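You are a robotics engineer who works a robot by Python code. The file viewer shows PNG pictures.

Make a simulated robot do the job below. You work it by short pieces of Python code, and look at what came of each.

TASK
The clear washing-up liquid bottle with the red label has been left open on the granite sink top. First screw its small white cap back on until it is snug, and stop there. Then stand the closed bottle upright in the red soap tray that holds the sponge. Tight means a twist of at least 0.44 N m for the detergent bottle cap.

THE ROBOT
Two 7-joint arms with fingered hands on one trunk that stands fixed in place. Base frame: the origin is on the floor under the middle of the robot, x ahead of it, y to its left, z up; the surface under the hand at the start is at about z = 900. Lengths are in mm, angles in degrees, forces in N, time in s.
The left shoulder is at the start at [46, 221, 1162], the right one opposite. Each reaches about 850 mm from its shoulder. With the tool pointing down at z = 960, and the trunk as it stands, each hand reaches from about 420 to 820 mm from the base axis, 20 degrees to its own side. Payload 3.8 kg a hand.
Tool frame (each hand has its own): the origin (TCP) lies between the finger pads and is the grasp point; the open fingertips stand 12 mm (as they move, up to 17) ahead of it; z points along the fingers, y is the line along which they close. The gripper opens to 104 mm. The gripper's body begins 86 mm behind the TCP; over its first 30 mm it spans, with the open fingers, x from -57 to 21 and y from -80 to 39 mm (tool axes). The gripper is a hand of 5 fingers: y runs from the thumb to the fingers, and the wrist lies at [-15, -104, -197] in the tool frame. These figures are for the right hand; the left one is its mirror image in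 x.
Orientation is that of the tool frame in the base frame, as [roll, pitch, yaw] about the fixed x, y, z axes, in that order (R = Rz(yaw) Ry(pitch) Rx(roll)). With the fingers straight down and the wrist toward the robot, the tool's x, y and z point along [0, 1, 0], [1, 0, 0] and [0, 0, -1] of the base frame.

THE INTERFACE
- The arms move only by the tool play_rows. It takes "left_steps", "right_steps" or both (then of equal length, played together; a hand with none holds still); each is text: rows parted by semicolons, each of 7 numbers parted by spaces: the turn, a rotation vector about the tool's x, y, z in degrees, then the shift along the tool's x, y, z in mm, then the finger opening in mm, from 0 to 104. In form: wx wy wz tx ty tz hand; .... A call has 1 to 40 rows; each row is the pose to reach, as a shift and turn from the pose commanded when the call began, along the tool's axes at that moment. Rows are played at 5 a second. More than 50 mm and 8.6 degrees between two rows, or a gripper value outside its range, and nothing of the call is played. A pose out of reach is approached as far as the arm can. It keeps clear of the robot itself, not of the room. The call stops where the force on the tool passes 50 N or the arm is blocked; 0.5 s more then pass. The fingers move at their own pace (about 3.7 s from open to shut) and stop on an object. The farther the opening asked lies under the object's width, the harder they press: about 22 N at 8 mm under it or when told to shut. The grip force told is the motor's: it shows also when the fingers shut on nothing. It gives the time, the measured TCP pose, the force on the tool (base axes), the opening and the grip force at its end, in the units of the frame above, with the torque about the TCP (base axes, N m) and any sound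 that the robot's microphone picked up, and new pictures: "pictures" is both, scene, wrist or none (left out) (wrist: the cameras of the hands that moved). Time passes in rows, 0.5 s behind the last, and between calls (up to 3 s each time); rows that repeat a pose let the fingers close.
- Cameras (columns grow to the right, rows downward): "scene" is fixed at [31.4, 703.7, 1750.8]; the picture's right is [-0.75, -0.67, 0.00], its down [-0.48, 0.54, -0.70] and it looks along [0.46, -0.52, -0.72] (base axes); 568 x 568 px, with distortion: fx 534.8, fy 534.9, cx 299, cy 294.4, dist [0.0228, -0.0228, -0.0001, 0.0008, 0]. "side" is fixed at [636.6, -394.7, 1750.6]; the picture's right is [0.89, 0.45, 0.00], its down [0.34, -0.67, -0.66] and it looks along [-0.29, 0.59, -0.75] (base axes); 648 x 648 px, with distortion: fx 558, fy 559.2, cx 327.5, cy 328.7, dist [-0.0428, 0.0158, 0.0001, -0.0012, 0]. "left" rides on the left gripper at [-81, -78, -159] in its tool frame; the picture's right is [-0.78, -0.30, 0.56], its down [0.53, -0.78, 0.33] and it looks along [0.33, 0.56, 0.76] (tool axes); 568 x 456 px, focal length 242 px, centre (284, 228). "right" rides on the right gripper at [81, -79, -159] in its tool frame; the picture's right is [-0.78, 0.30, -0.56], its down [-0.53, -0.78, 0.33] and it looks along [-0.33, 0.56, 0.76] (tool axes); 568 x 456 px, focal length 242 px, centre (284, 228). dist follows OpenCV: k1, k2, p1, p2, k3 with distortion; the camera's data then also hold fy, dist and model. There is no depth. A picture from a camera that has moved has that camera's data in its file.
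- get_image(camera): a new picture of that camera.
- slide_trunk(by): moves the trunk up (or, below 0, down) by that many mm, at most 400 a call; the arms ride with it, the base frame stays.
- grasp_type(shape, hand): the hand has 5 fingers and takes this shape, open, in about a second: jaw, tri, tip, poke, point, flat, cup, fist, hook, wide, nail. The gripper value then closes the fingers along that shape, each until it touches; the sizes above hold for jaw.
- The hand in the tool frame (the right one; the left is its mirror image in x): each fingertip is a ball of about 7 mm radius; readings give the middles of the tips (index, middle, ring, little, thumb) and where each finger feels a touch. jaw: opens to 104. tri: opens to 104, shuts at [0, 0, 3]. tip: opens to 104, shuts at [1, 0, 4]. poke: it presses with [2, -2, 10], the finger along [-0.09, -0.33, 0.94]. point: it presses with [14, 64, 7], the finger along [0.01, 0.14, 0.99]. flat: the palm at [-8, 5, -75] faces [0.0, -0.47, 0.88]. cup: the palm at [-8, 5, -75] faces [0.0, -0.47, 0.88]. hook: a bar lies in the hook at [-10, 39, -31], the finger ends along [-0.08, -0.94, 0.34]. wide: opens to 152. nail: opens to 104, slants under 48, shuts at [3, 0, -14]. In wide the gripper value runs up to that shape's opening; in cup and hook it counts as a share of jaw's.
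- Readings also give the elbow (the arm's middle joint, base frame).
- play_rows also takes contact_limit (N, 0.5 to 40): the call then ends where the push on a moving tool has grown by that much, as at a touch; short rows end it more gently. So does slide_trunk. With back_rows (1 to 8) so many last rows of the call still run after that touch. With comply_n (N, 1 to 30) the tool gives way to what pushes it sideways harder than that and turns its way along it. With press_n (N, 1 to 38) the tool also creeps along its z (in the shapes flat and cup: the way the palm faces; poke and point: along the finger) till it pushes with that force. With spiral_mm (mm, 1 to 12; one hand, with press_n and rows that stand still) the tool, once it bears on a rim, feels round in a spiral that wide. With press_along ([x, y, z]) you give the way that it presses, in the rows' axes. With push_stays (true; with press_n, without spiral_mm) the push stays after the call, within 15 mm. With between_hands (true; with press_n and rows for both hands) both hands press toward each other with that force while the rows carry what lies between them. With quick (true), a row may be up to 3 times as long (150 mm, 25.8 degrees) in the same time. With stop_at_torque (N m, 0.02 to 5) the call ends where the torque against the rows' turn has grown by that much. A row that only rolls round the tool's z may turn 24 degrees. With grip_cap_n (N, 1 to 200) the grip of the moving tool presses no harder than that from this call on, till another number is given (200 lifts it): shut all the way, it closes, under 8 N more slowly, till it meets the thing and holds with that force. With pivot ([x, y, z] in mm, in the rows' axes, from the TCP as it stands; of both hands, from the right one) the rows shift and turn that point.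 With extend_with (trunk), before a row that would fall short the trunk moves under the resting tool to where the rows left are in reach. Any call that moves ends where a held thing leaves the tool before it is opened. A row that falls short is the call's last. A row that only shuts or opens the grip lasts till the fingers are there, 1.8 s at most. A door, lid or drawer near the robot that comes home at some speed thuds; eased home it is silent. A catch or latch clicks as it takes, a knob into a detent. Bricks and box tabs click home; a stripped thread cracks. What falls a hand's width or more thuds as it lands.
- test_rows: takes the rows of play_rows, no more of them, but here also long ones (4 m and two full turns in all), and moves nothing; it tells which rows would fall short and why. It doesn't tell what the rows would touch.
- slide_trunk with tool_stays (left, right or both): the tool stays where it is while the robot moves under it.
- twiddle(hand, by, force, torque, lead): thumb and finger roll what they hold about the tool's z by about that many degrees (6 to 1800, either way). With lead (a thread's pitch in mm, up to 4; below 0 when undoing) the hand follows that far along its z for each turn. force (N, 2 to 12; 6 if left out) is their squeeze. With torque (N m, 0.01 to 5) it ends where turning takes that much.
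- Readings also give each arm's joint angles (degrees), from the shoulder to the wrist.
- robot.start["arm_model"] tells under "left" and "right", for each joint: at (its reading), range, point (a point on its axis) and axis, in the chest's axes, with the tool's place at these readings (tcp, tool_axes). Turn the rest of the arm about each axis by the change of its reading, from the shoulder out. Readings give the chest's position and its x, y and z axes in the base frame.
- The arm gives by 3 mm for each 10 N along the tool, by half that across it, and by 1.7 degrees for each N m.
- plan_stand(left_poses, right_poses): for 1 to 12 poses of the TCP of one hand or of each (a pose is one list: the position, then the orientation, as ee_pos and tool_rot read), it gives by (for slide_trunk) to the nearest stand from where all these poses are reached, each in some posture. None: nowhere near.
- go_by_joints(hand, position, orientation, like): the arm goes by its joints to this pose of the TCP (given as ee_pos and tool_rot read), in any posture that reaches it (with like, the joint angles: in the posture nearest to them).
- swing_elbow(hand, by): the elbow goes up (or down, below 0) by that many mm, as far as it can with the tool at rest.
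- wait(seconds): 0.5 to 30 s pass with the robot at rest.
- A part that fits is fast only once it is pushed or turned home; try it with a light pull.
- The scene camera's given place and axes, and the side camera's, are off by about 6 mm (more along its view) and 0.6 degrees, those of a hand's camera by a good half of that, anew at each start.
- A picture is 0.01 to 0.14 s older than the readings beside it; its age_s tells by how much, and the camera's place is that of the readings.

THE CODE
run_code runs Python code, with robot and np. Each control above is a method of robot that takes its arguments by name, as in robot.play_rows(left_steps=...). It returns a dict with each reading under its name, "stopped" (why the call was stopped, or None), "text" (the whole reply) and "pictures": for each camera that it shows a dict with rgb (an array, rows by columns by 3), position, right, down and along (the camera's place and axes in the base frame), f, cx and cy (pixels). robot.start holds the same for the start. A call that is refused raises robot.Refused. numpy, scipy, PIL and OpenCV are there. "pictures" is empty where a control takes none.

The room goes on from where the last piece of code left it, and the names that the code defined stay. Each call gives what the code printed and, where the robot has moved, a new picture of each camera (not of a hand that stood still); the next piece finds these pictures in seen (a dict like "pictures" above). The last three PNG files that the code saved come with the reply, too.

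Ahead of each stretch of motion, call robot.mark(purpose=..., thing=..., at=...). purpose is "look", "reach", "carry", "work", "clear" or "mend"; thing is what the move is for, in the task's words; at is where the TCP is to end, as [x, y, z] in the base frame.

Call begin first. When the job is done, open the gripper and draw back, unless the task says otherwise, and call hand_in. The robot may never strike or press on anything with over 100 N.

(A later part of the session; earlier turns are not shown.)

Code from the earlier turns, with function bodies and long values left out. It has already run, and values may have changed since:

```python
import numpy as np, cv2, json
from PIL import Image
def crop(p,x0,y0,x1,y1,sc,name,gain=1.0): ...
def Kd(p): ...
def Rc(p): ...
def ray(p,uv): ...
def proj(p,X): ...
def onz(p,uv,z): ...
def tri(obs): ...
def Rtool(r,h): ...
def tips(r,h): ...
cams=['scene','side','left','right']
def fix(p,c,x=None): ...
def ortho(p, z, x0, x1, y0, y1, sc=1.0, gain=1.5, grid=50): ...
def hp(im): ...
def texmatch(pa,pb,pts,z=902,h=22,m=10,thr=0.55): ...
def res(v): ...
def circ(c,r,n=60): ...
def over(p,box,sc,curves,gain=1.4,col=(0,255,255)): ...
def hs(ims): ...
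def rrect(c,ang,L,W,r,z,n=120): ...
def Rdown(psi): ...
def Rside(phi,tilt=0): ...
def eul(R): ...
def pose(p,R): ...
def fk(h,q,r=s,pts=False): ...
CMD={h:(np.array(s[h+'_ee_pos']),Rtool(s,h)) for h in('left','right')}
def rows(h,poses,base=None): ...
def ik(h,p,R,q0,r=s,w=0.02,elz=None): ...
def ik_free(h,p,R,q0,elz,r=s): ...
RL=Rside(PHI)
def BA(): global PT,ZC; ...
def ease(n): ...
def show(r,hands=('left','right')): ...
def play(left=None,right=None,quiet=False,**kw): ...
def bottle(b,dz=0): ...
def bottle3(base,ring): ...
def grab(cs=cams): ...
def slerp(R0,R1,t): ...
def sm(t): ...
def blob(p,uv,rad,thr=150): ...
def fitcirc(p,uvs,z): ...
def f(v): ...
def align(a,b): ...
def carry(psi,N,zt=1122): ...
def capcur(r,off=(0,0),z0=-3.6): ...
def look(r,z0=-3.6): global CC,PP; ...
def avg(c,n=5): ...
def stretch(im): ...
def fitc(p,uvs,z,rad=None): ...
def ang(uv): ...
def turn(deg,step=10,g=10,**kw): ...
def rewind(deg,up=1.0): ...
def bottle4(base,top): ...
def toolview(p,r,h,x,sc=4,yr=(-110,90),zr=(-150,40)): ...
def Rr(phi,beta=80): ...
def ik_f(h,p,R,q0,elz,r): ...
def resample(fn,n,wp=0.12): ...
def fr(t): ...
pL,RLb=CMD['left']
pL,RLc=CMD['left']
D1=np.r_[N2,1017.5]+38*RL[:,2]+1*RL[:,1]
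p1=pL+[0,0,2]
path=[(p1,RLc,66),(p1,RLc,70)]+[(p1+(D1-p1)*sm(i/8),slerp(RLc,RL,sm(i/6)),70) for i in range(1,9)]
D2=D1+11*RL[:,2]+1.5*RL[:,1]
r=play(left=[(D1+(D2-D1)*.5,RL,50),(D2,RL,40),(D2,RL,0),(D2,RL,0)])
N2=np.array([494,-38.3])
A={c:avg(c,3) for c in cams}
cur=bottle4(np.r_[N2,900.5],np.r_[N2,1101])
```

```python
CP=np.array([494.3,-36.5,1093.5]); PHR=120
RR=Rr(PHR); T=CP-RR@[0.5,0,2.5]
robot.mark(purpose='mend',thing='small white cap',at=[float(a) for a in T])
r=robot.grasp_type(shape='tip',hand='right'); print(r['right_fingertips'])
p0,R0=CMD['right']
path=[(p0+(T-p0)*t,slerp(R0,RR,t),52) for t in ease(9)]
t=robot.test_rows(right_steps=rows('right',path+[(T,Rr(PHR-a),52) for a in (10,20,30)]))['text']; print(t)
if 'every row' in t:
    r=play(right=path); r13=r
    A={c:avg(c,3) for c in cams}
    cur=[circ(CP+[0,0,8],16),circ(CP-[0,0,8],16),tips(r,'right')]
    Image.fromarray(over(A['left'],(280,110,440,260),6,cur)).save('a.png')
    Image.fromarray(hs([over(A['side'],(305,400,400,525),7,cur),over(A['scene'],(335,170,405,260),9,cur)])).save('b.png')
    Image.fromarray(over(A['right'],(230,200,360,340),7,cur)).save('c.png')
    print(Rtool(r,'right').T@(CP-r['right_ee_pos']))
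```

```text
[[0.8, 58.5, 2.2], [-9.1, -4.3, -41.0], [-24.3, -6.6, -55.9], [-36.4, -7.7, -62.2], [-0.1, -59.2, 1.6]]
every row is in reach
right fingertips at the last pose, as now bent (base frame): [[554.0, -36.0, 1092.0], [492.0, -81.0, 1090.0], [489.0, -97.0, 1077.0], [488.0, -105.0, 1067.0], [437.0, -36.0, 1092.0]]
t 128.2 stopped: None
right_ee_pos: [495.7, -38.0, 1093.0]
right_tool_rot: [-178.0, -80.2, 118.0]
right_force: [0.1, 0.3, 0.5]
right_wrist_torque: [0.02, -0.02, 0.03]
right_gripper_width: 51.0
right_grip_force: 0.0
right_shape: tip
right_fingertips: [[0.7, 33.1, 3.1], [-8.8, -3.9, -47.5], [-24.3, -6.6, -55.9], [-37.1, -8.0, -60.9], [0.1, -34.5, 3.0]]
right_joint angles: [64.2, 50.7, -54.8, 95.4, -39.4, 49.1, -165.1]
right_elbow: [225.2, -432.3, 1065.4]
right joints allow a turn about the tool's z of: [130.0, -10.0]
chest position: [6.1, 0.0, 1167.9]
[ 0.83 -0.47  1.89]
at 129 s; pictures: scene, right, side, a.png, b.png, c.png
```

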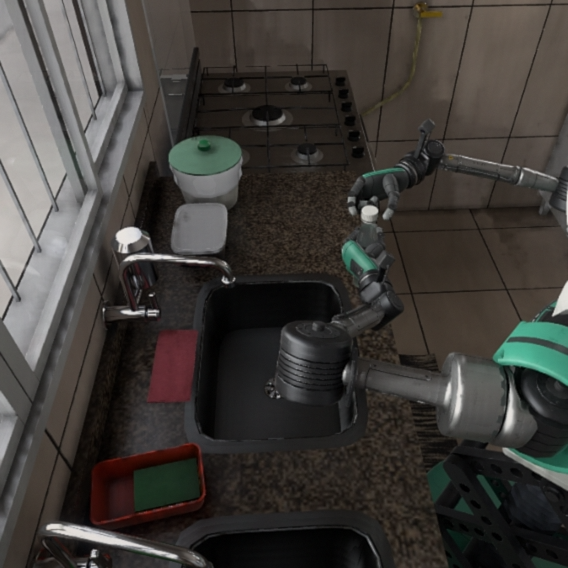

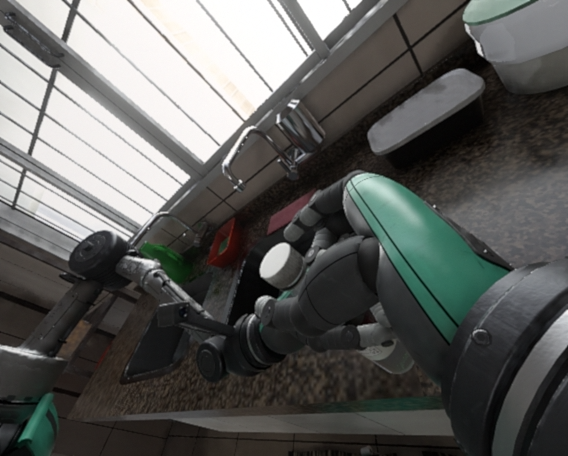

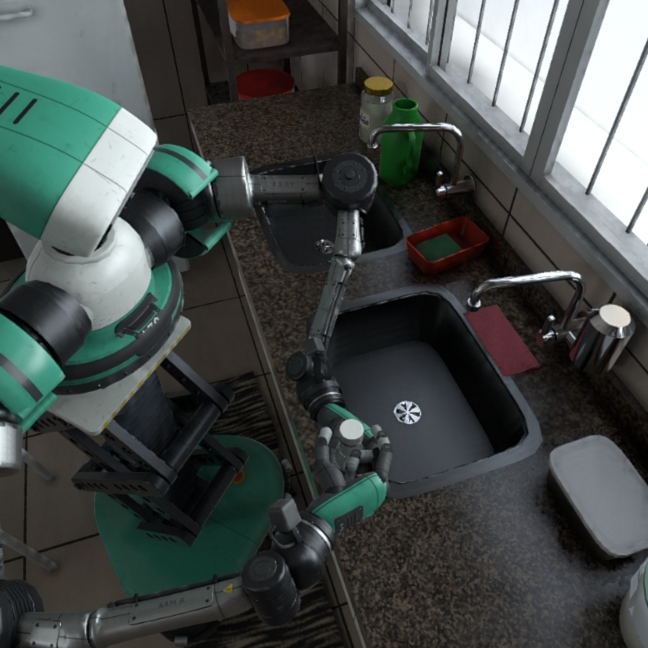

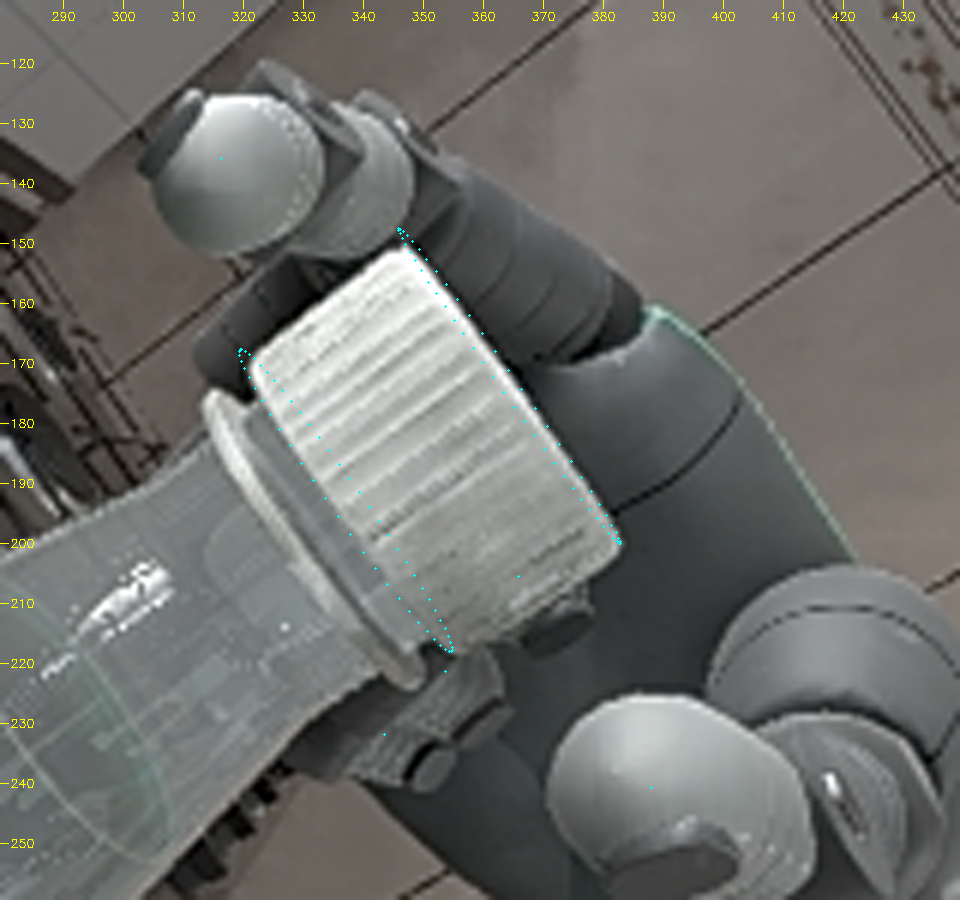

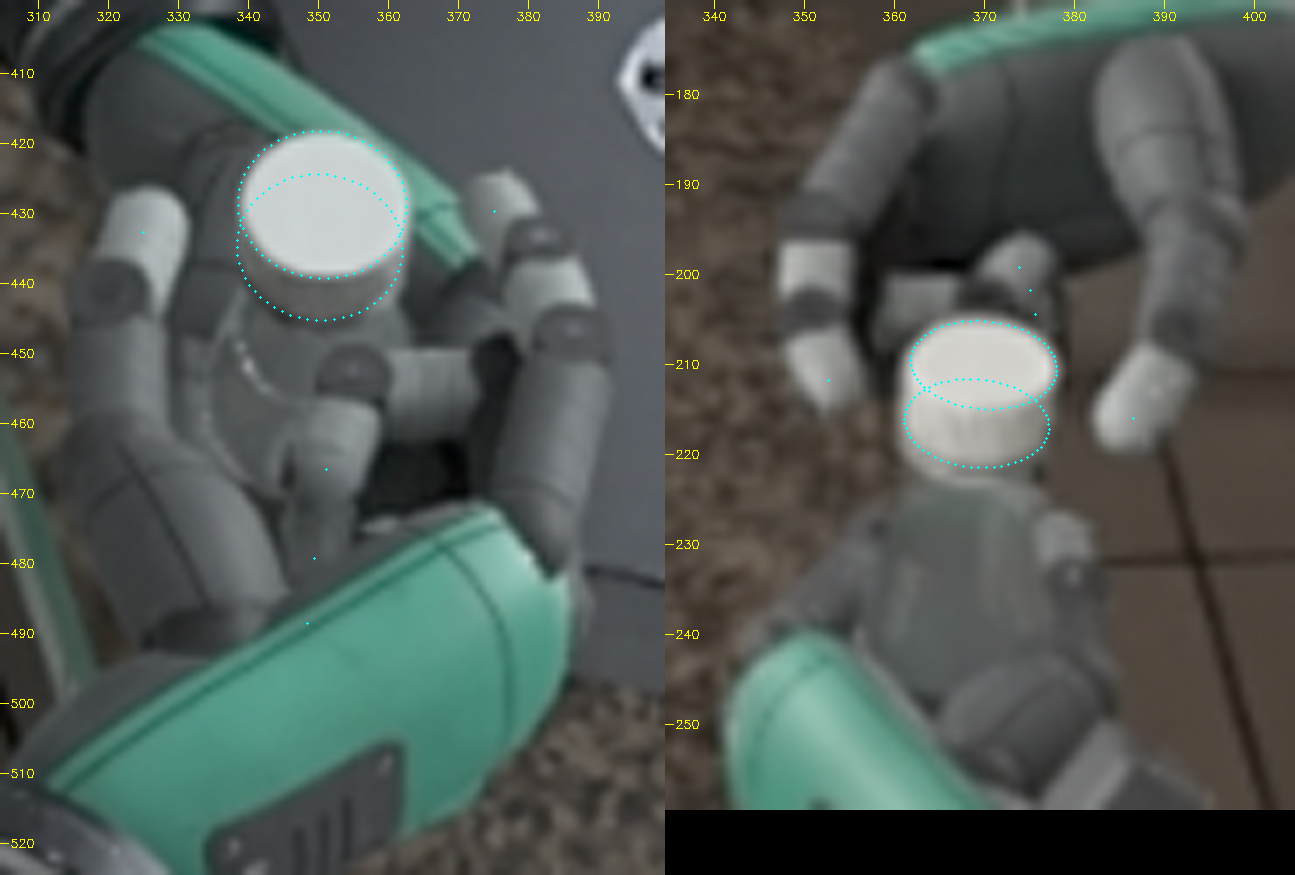

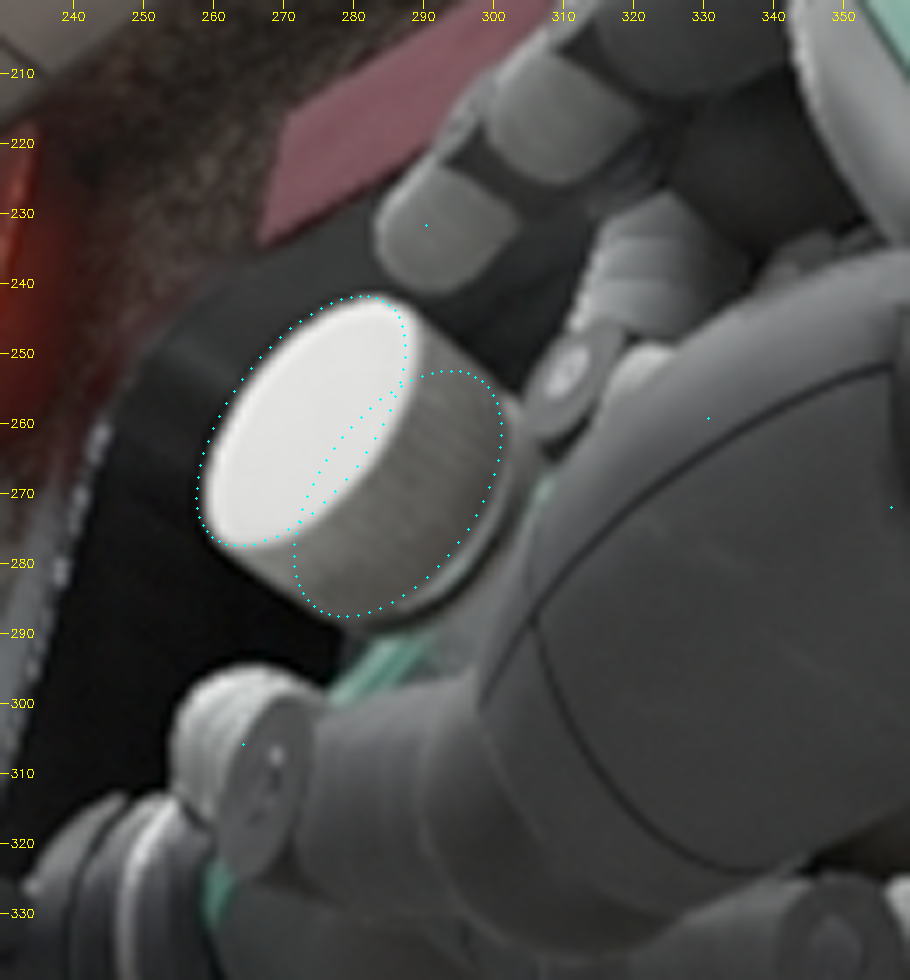

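```python
robot.mark(purpose='work',thing='small white cap',at=[float(a) for a in T])
def brief(r):
    print(r['time'],r['stopped'],'R',r['right_wrist_torque'],r['right_force'],r['right_gripper_width'],r['right_grip_force'],r['right_fingertips'][0],r['right_fingertips'][4],r.get('right_touch'))
    print('   L',r['left_wrist_torque'],r['left_force'],r['left_gripper_width'],r.get('left_touch'))
r=play(right=[(T,RR,0)]*3,quiet=True); brief(r)
L0=robot.get_image(camera='left')['pictures']['left']
def tp(phi,g=0): return (CP-Rr(phi)@[0.5,0,2.5],Rr(phi),g)
r=play(right=[tp(PHR-a) for a in (1.6,3.2,4.8,6.4,8)],stop_at_torque=0.5,quiet=True); brief(r); print(r['text'][-300:])
L1=robot.get_image(camera='left')['pictures']['left']
Image.fromarray(hs([crop(p,170,130,420,360,3,None,1.2) for p in(L0,L1)])).save('a.png')
```

```text
131.7 None R [0.0, -0.01, 0.06] [-0.9, 1.0, 2.9] 24.7 21.4 [-0.3, 18.9, 4.5] [1.1, -20.1, 2.6] [[0.5, 16.5, 3.0], None, None, None, [0.3, -15.7, 2.3]]
   L [0.18, -0.12, -0.17] [3.2, -1.8, 2.0] 6.9 [[-8.0, 21.7, -48.7], None, None, [51.4, 18.6, -46.9], [-1.5, -20.1, -36.1]]
133.0 None R [0.01, 0.0, 0.16] [0.1, 0.7, 3.1] 24.7 22.1 [-0.1, 20.2, 4.1] [0.2, -18.8, 2.8] [[0.1, 16.5, 3.8], None, None, None, [0.0, -15.3, 2.6]]
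   L [0.15, -0.2, -0.28] [2.1, -1.7, 1.3] 6.9 [[-9.2, 21.3, -48.3], None, None, [50.9, 20.1, -48.4], [-0.7, -20.1, -36.6]]
-55.0, 103.3, -41.9, 38.3, -161.0]
right_elbow: [206.1, -448.2, 1067.9]
right joints allow a turn about the tool's z of: [140.0, -10.0]
trunk travel left (down, up): [-239.0, 217.0]
chest position: [6.0, 0.7, 1167.2]
chest axes: [[0.9922, 0.0, -0.1243], [0.0, 1.0, 0.0001], [0.1243, -0.0001, 0.9922]]
at 133 s; pictures: scene, right, side, a.png
```

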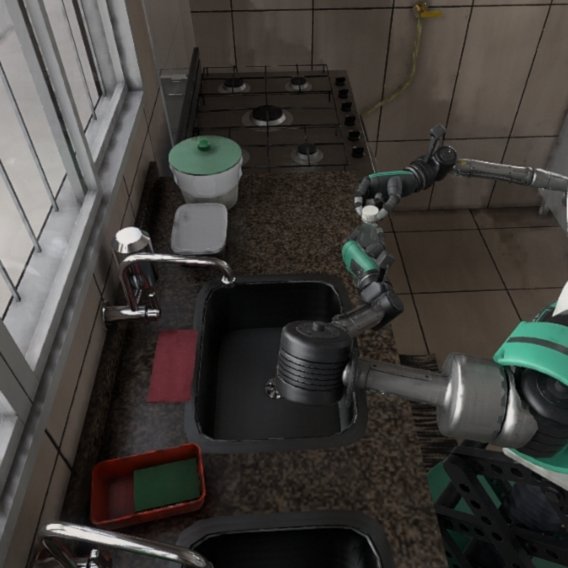

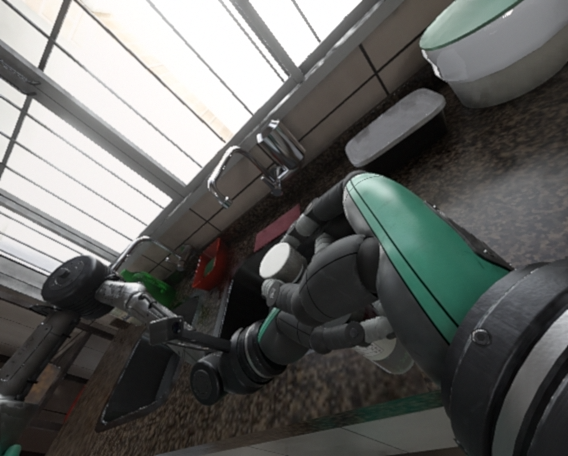

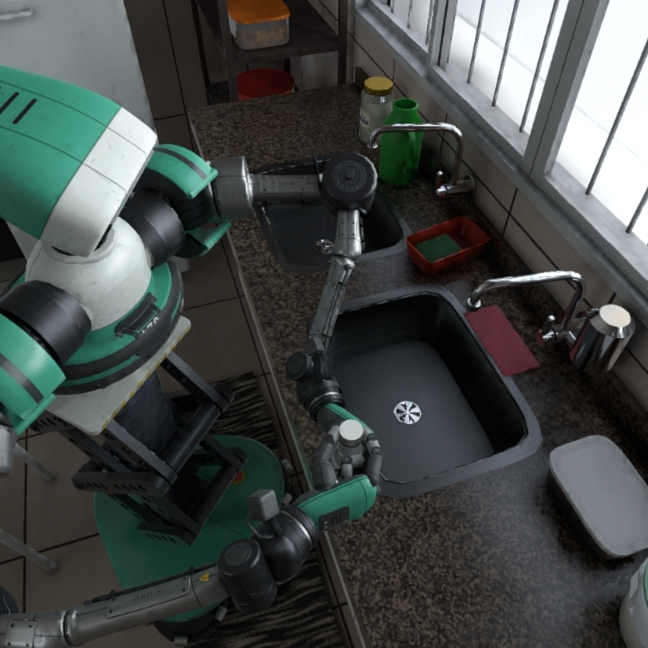

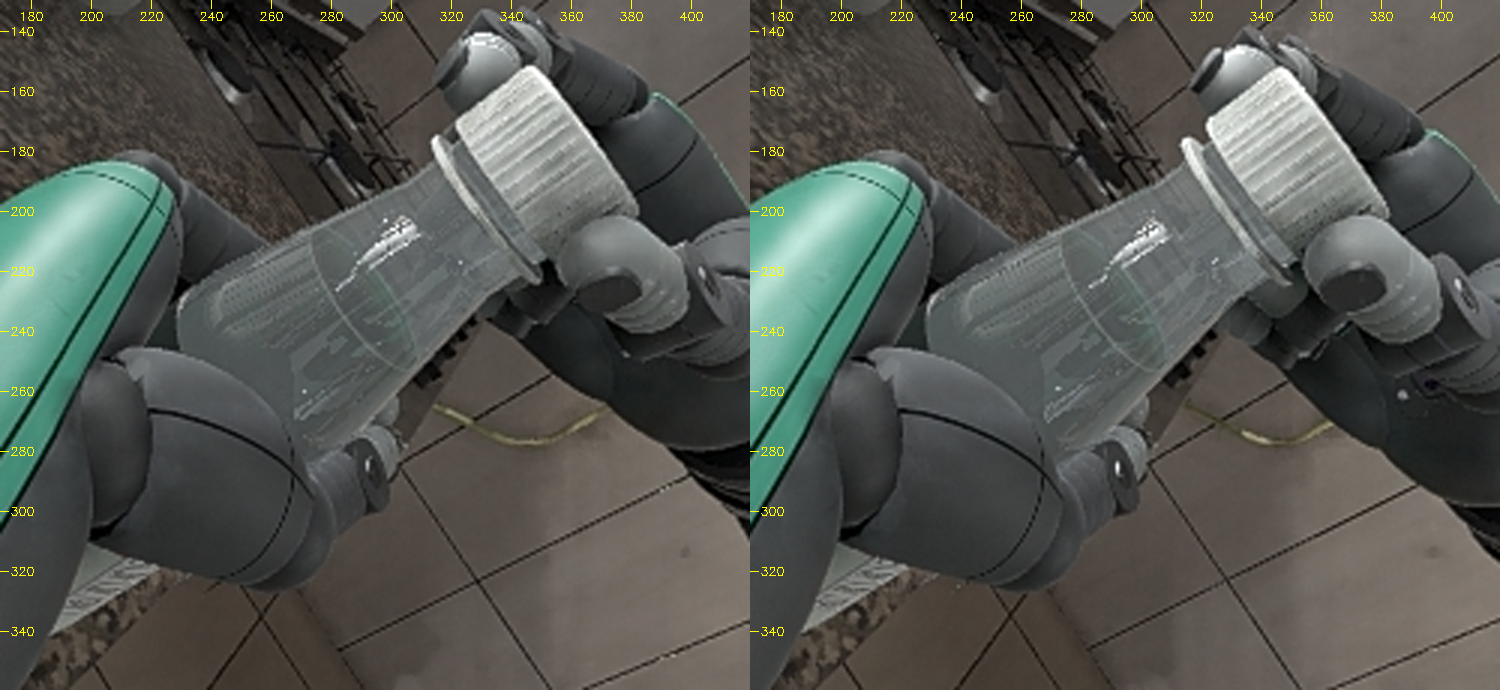

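```python
A2={c:avg(c,3) for c in cams}
def unwrap(p,c,rad,z0,z1,a0,a1,sc=6,zs=6):
    a=np.radians(np.arange(a0,a1,1/sc)); z=np.arange(z1,z0,-1/zs)
    AA,Z=np.meshgrid(a,z); W=np.stack([c[0]+rad*np.cos(AA),c[1]+rad*np.sin(AA),Z],-1).reshape(-1,3)
    cc=(W-p['position'])@Rc(p).T; K,d=Kd(p); x=cc[:,0]/cc[:,2]; y=cc[:,1]/cc[:,2]; r2=x*x+y*y; k=1+d[0]*r2+d[1]*r2*r2
    im=cv2.remap(p['rgb'],(K[0,0]*x*k+K[0,2]).reshape(Z.shape).astype(np.float32),(K[1,1]*y*k+K[1,2]).reshape(Z.shape).astype(np.float32),cv2.INTER_CUBIC)
    for t in range(0,im.shape[1],10*sc): im[:5,t]=(255,255,0)
    return im
def same(p): q=dict(A['left']); q['rgb']=p['rgb']; return q
Image.fromarray(np.vstack([unwrap(same(p),CP,16,1086,1101,70,200) for p in(A['left'],L0,L1,A2['left'])])).save('a.png')
Image.fromarray(hs([crop(p,180,305,245,350,8,None,1.3) for p in(L0,L1,A2['left'])])).save('b.png')
Image.fromarray(np.vstack([unwrap(p,N2,22,940,1005,200,320,zs=5) for p in(A['right'],A2['right'])])).save('c.png')
```

```text
at 137 s; pictures: a.png, b.png, c.png
```

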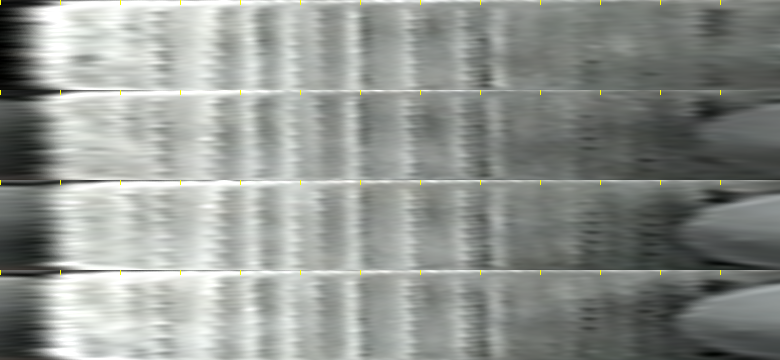

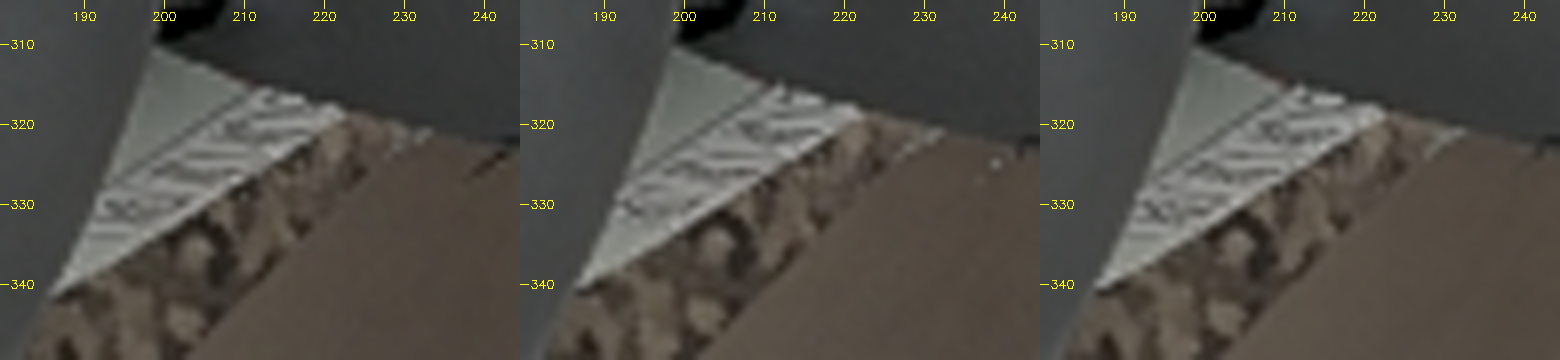

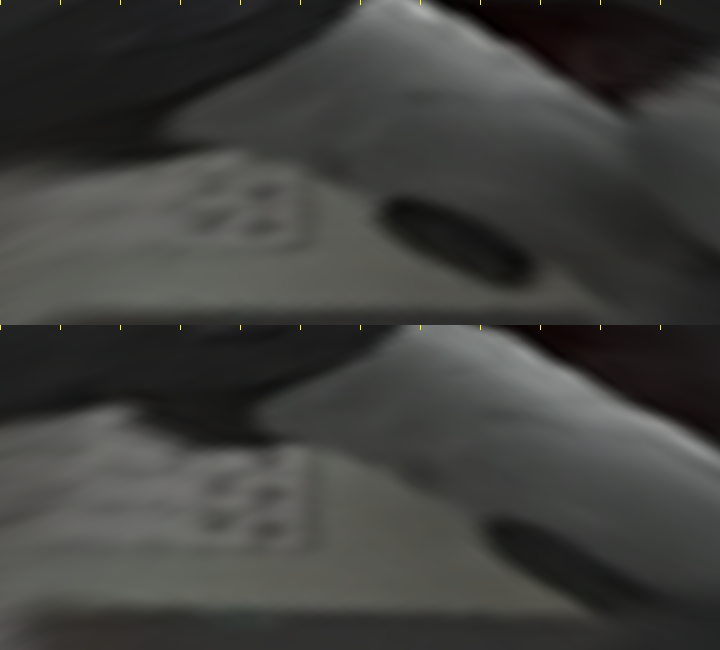

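```python
for i in range(2):
    r=robot.wait(seconds=0.5); brief(r)
print(r['right_tool_rot'],r['right_ee_pos'],eul(Rr(112)))
Image.fromarray(hs([crop(p,240,205,340,325,7,None,1.4) for p in(A['right'],A2['right'])])).save('a.png')
Image.fromarray(hs([crop(A2['side'],310,400,400,500,8,None,1.3),crop(A2['scene'],335,170,405,260,9,None,1.3)])).save('b.png')
```

```text
140.1 None R [0.0, -0.01, 0.19] [0.8, 0.3, 2.3] 24.7 21.7 [-0.1, 20.2, 4.1] [0.5, -18.9, 3.0] [[-0.1, 16.0, 4.6], None, None, None, [-0.2, -15.3, 3.7]]
   L [0.15, -0.32, -0.31] [1.8, -0.2, 1.8] 6.1 [[-8.8, 20.1, -49.3], None, None, [50.8, 18.4, -47.8], [-1.4, -21.0, -37.5]]
140.6 None R [0.0, 0.01, 0.17] [0.2, 0.9, 4.3] 23.9 22.0 [-0.1, 20.2, 4.1] [-0.4, -19.4, 2.1] [[0.4, 16.2, 3.8], None, None, None, [0.4, -14.1, 2.3]]
   L [0.14, -0.28, -0.33] [2.6, -1.1, -0.2] 6.1 [[-8.8, 20.0, -49.0], None, None, [51.6, 18.3, -47.9], [-0.5, -21.0, -37.1]]
[179.9, -80.4, 112.5] [495.0, -38.6, 1093.0] [180. -80. 112.]
at 141 s; pictures: scene, side, a.png, b.png
```

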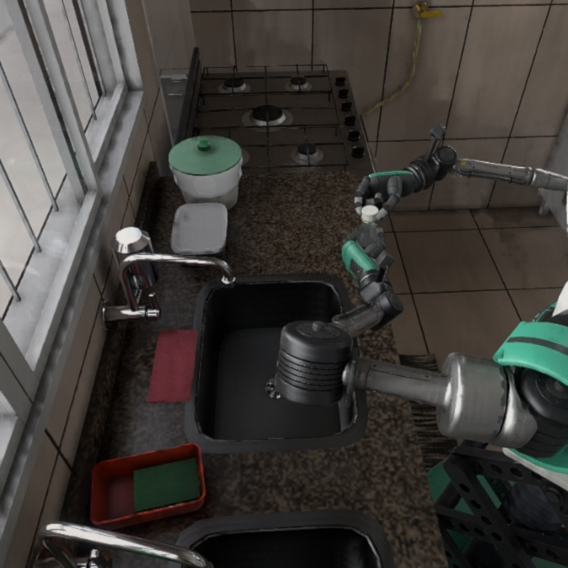

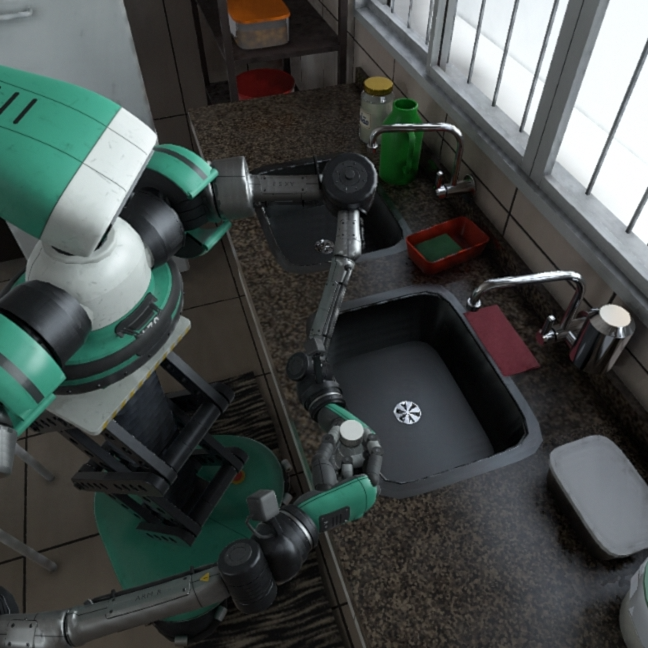

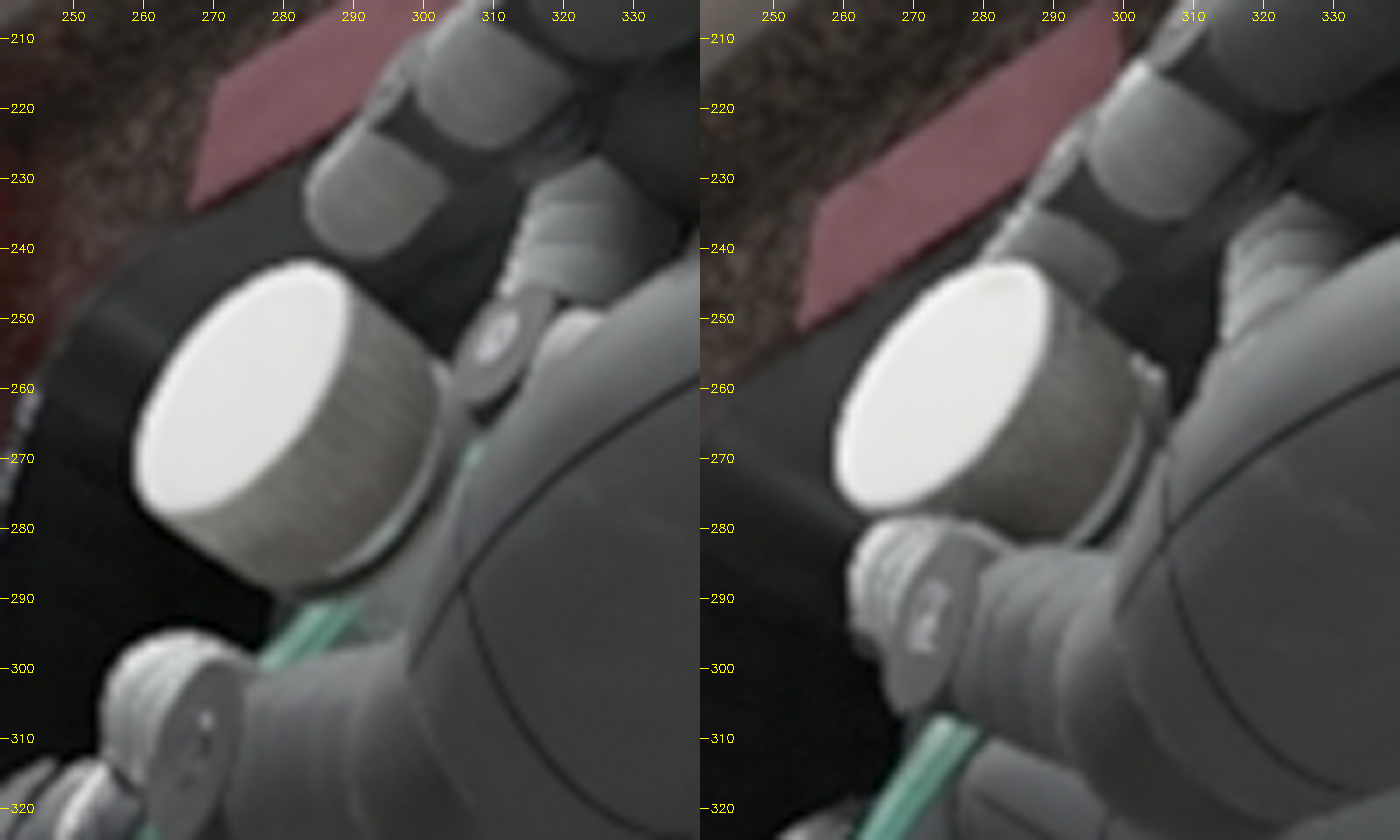

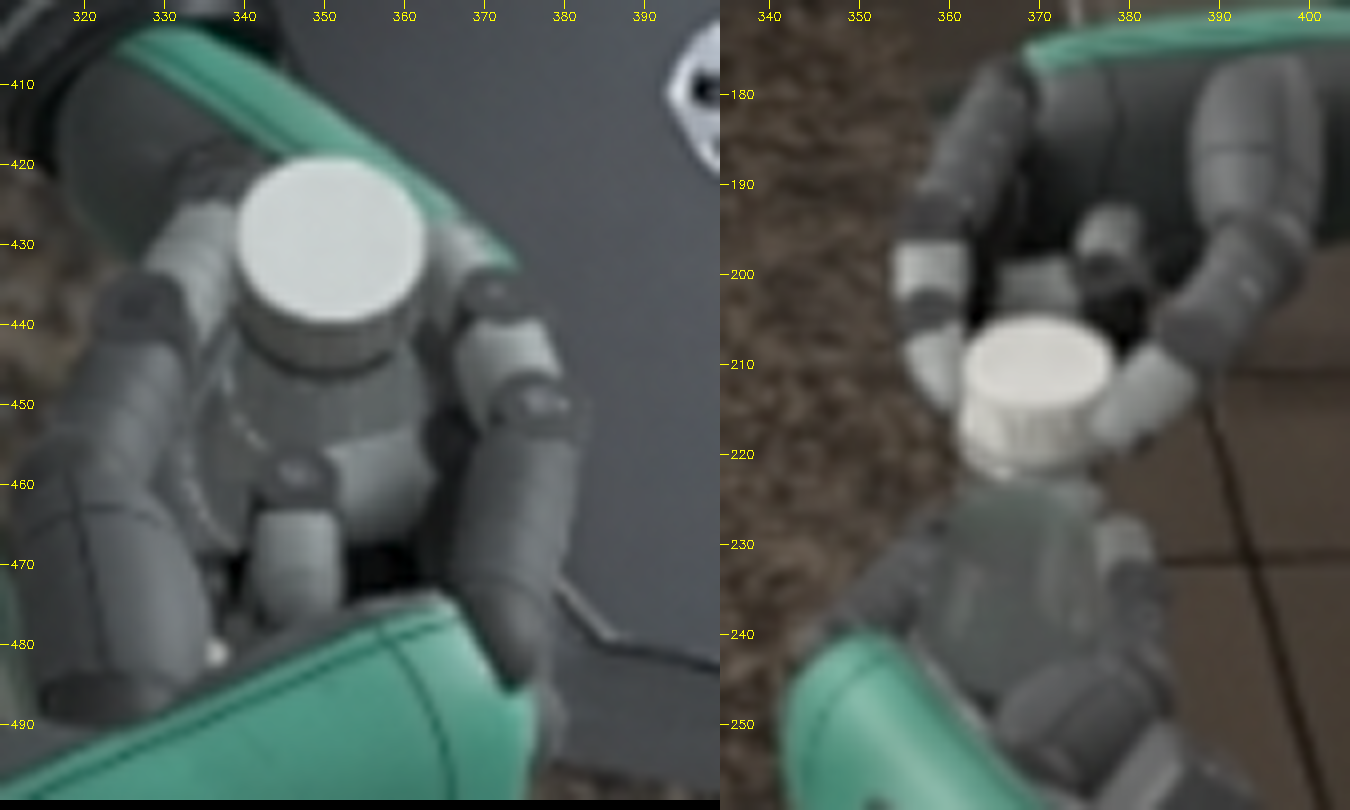

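```python
r=play(right=[tp(112-a) for a in (1.6,3.2,4.8,6.4,8)],stop_at_torque=0.35,quiet=True); brief(r); print(r['right_tool_rot'],r['right_joint angles'])
L2=robot.get_image(camera='left')['pictures']['left']
Image.fromarray(np.vstack([unwrap(same(p),CP,16,1086,1101,70,200) for p in(L0,L1,L2)])).save('a.png')
Image.fromarray(hs([crop(p,180,305,245,350,8,None,1.3) for p in(L0,L2)])).save('b.png')
```

```text
144.9 None R [-0.02, 0.02, 0.33] [-1.8, 0.7, 3.7] 24.8 22.2 [-0.1, 20.2, 4.1] [-1.1, -19.3, 1.5] [[-0.4, 16.6, 3.6], None, None, None, [-1.0, -13.8, 2.1]]
   L [0.04, -0.28, -0.46] [3.1, 1.2, -0.3] 7.9 [[-10.6, 21.1, -47.2], None, None, [50.5, 18.9, -47.6], [-1.1, -21.5, -36.3]]
[-179.8, -80.1, 104.5] [62.7, 60.5, -57.7, 110.4, -47.2, 27.3, -153.8]
at 145 s; pictures: scene, right, side, a.png, b.png
```

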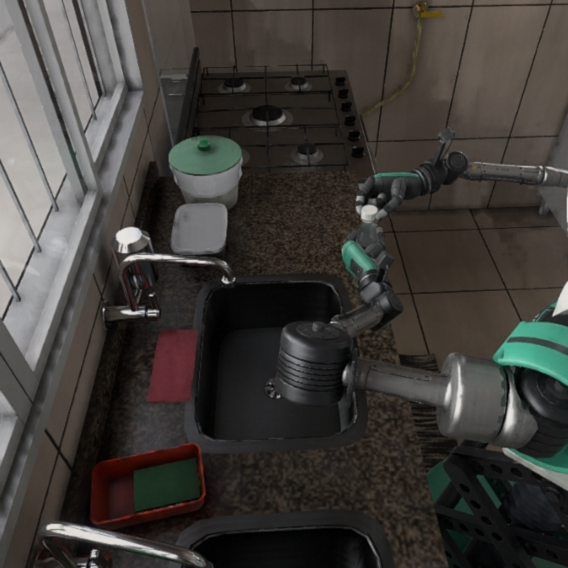

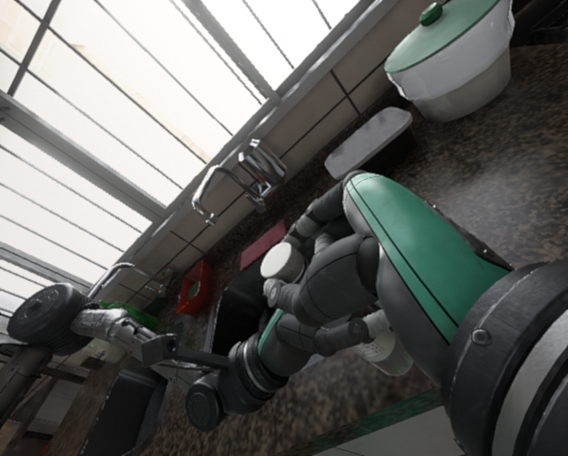

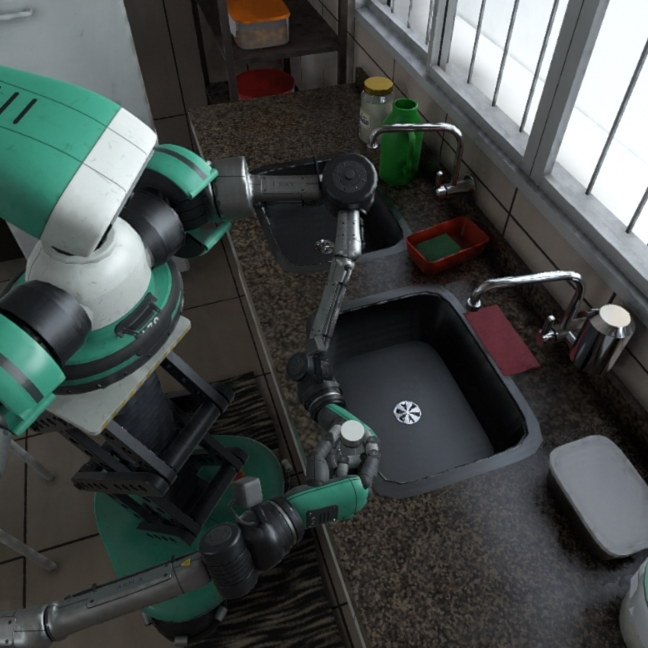

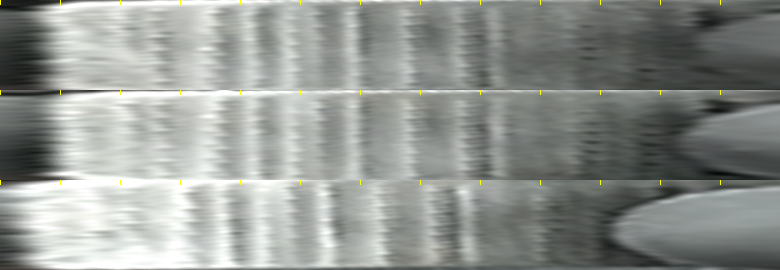

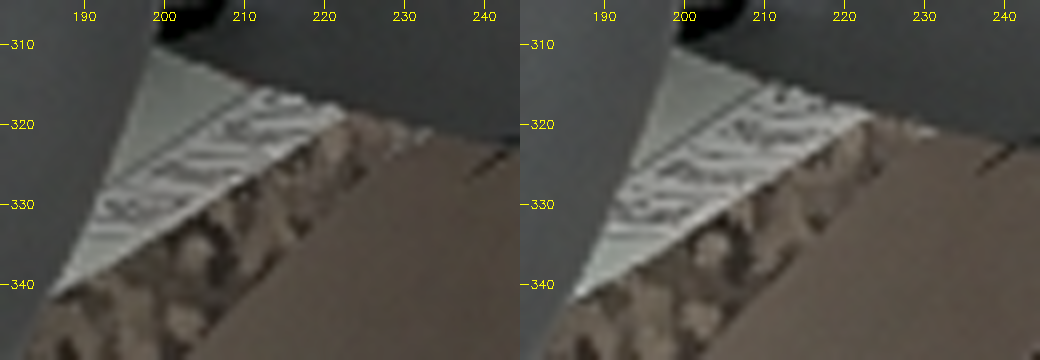

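```python
r=play(right=[tp(104-a) for a in (1.5,3,4.5,6,7.5,9)],stop_at_torque=0.2,quiet=True); brief(r); print(r['right_tool_rot'],r['right_joint angles'])
L3=robot.get_image(camera='left')['pictures']['left']
Image.fromarray(np.vstack([unwrap(same(p),CP,16,1086,1101,70,200) for p in(L0,L1,L2,L3)])).save('a.png')
Image.fromarray(hs([crop(p,180,305,245,350,8,None,1.3) for p in(L0,L2,L3)])).save('b.png')
```

```text
149.8 None R [0.0, 0.06, 0.22] [-1.0, 2.6, 3.0] 25.2 21.6 [-0.1, 20.2, 4.1] [-1.0, -18.2, 1.2] [[-0.4, 17.1, 3.0], None, None, None, [-0.9, -12.2, 1.3]]
   L [0.13, -0.24, -0.32] [2.0, -2.6, 0.8] 7.9 [[-10.5, 20.7, -47.9], None, None, [50.2, 19.2, -48.4], [-0.9, -21.1, -37.6]]
[-179.4, -80.3, 95.0] [71.1, 66.3, -69.8, 118.7, -61.1, 12.0, -135.9]
at 150 s; pictures: scene, right, side, a.png, b.png
```

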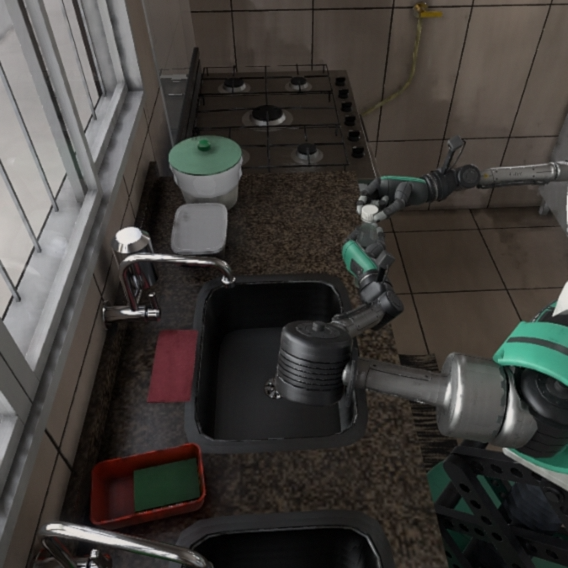

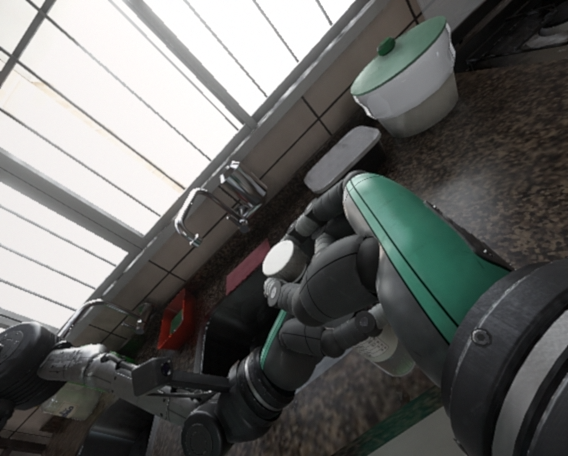

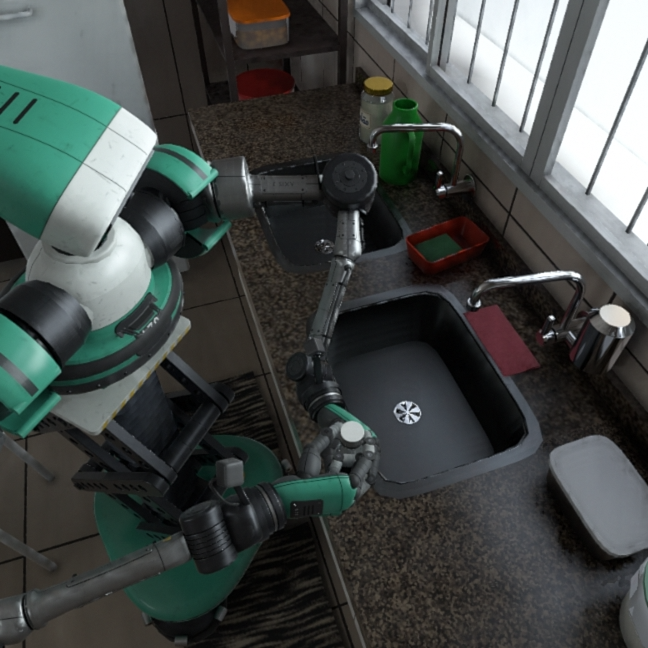

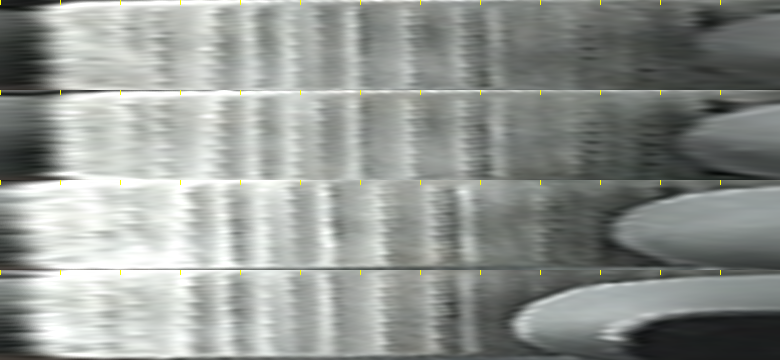

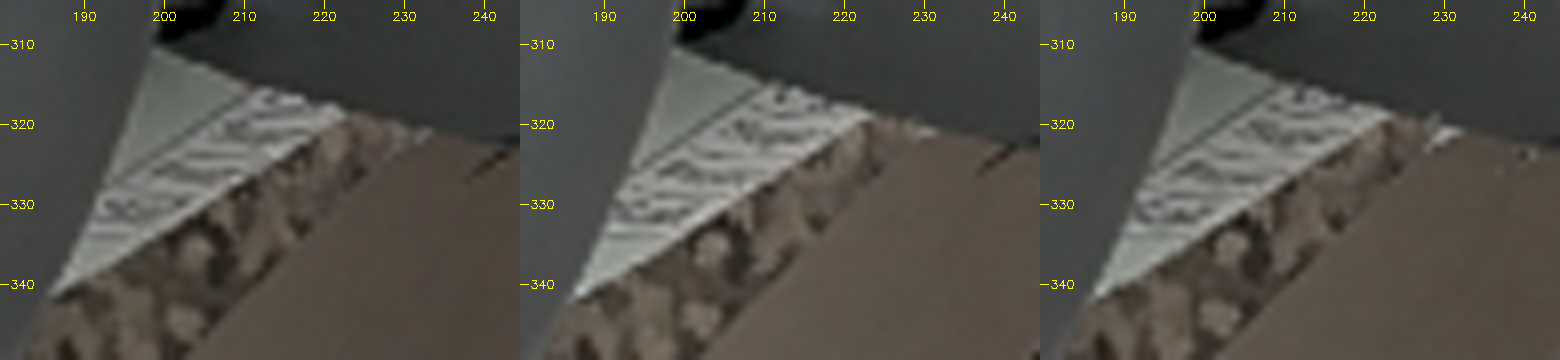

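```python
r14=robot.wait(seconds=0.5); brief(r14); print(r14['right_fingertips'],r14['left_fingertips'],r14['left_grip_force'])
A3={c:avg(c,4) for c in cams}
kw=dict(sc=5,yr=(-70,70),zr=(-110,40))
Image.fromarray(hs([toolview(A3['side'],r14,'right',0,**kw),toolview(A3['side'],r14,'right',-9,**kw)])).save('a.png')
Image.fromarray(hs([toolview(A['side'],r13,'right',-9,**kw),toolview(A3['scene'],r14,'right',-9,**kw)])).save('b.png')
Image.fromarray(hs([toolview(A['right'],r13,'right',-9,**kw),toolview(A3['right'],r14,'right',-9,**kw)])).save('c.png')
```

```text
153.4 None R [-0.03, 0.02, 0.27] [-1.0, 2.8, 2.7] 25.0 21.7 [0.6, 19.8, 4.2] [-0.4, -17.9, 1.2] [[0.3, 17.2, 3.7], None, None, None, [0.2, -13.4, 0.2]]
   L [0.14, -0.19, -0.29] [1.1, -2.8, 0.5] 7.9 [[-9.5, 21.1, -47.4], None, None, [49.8, 19.1, -48.0], [-1.1, -21.1, -38.6]]
[[0.6, 19.8, 4.2], [-9.3, -2.1, -59.6], [-25.0, -5.2, -66.6], [-37.0, -5.3, -70.8], [-0.4, -17.9, 1.2]] [[-5.6, 5.1, 1.6], [11.2, 1.8, -0.2], [27.9, 3.4, 0.0], [42.9, 8.8, -13.0], [-0.7, -7.8, -0.1]] 21.7
at 154 s; pictures: scene, side, a.png, b.png, c.png
```

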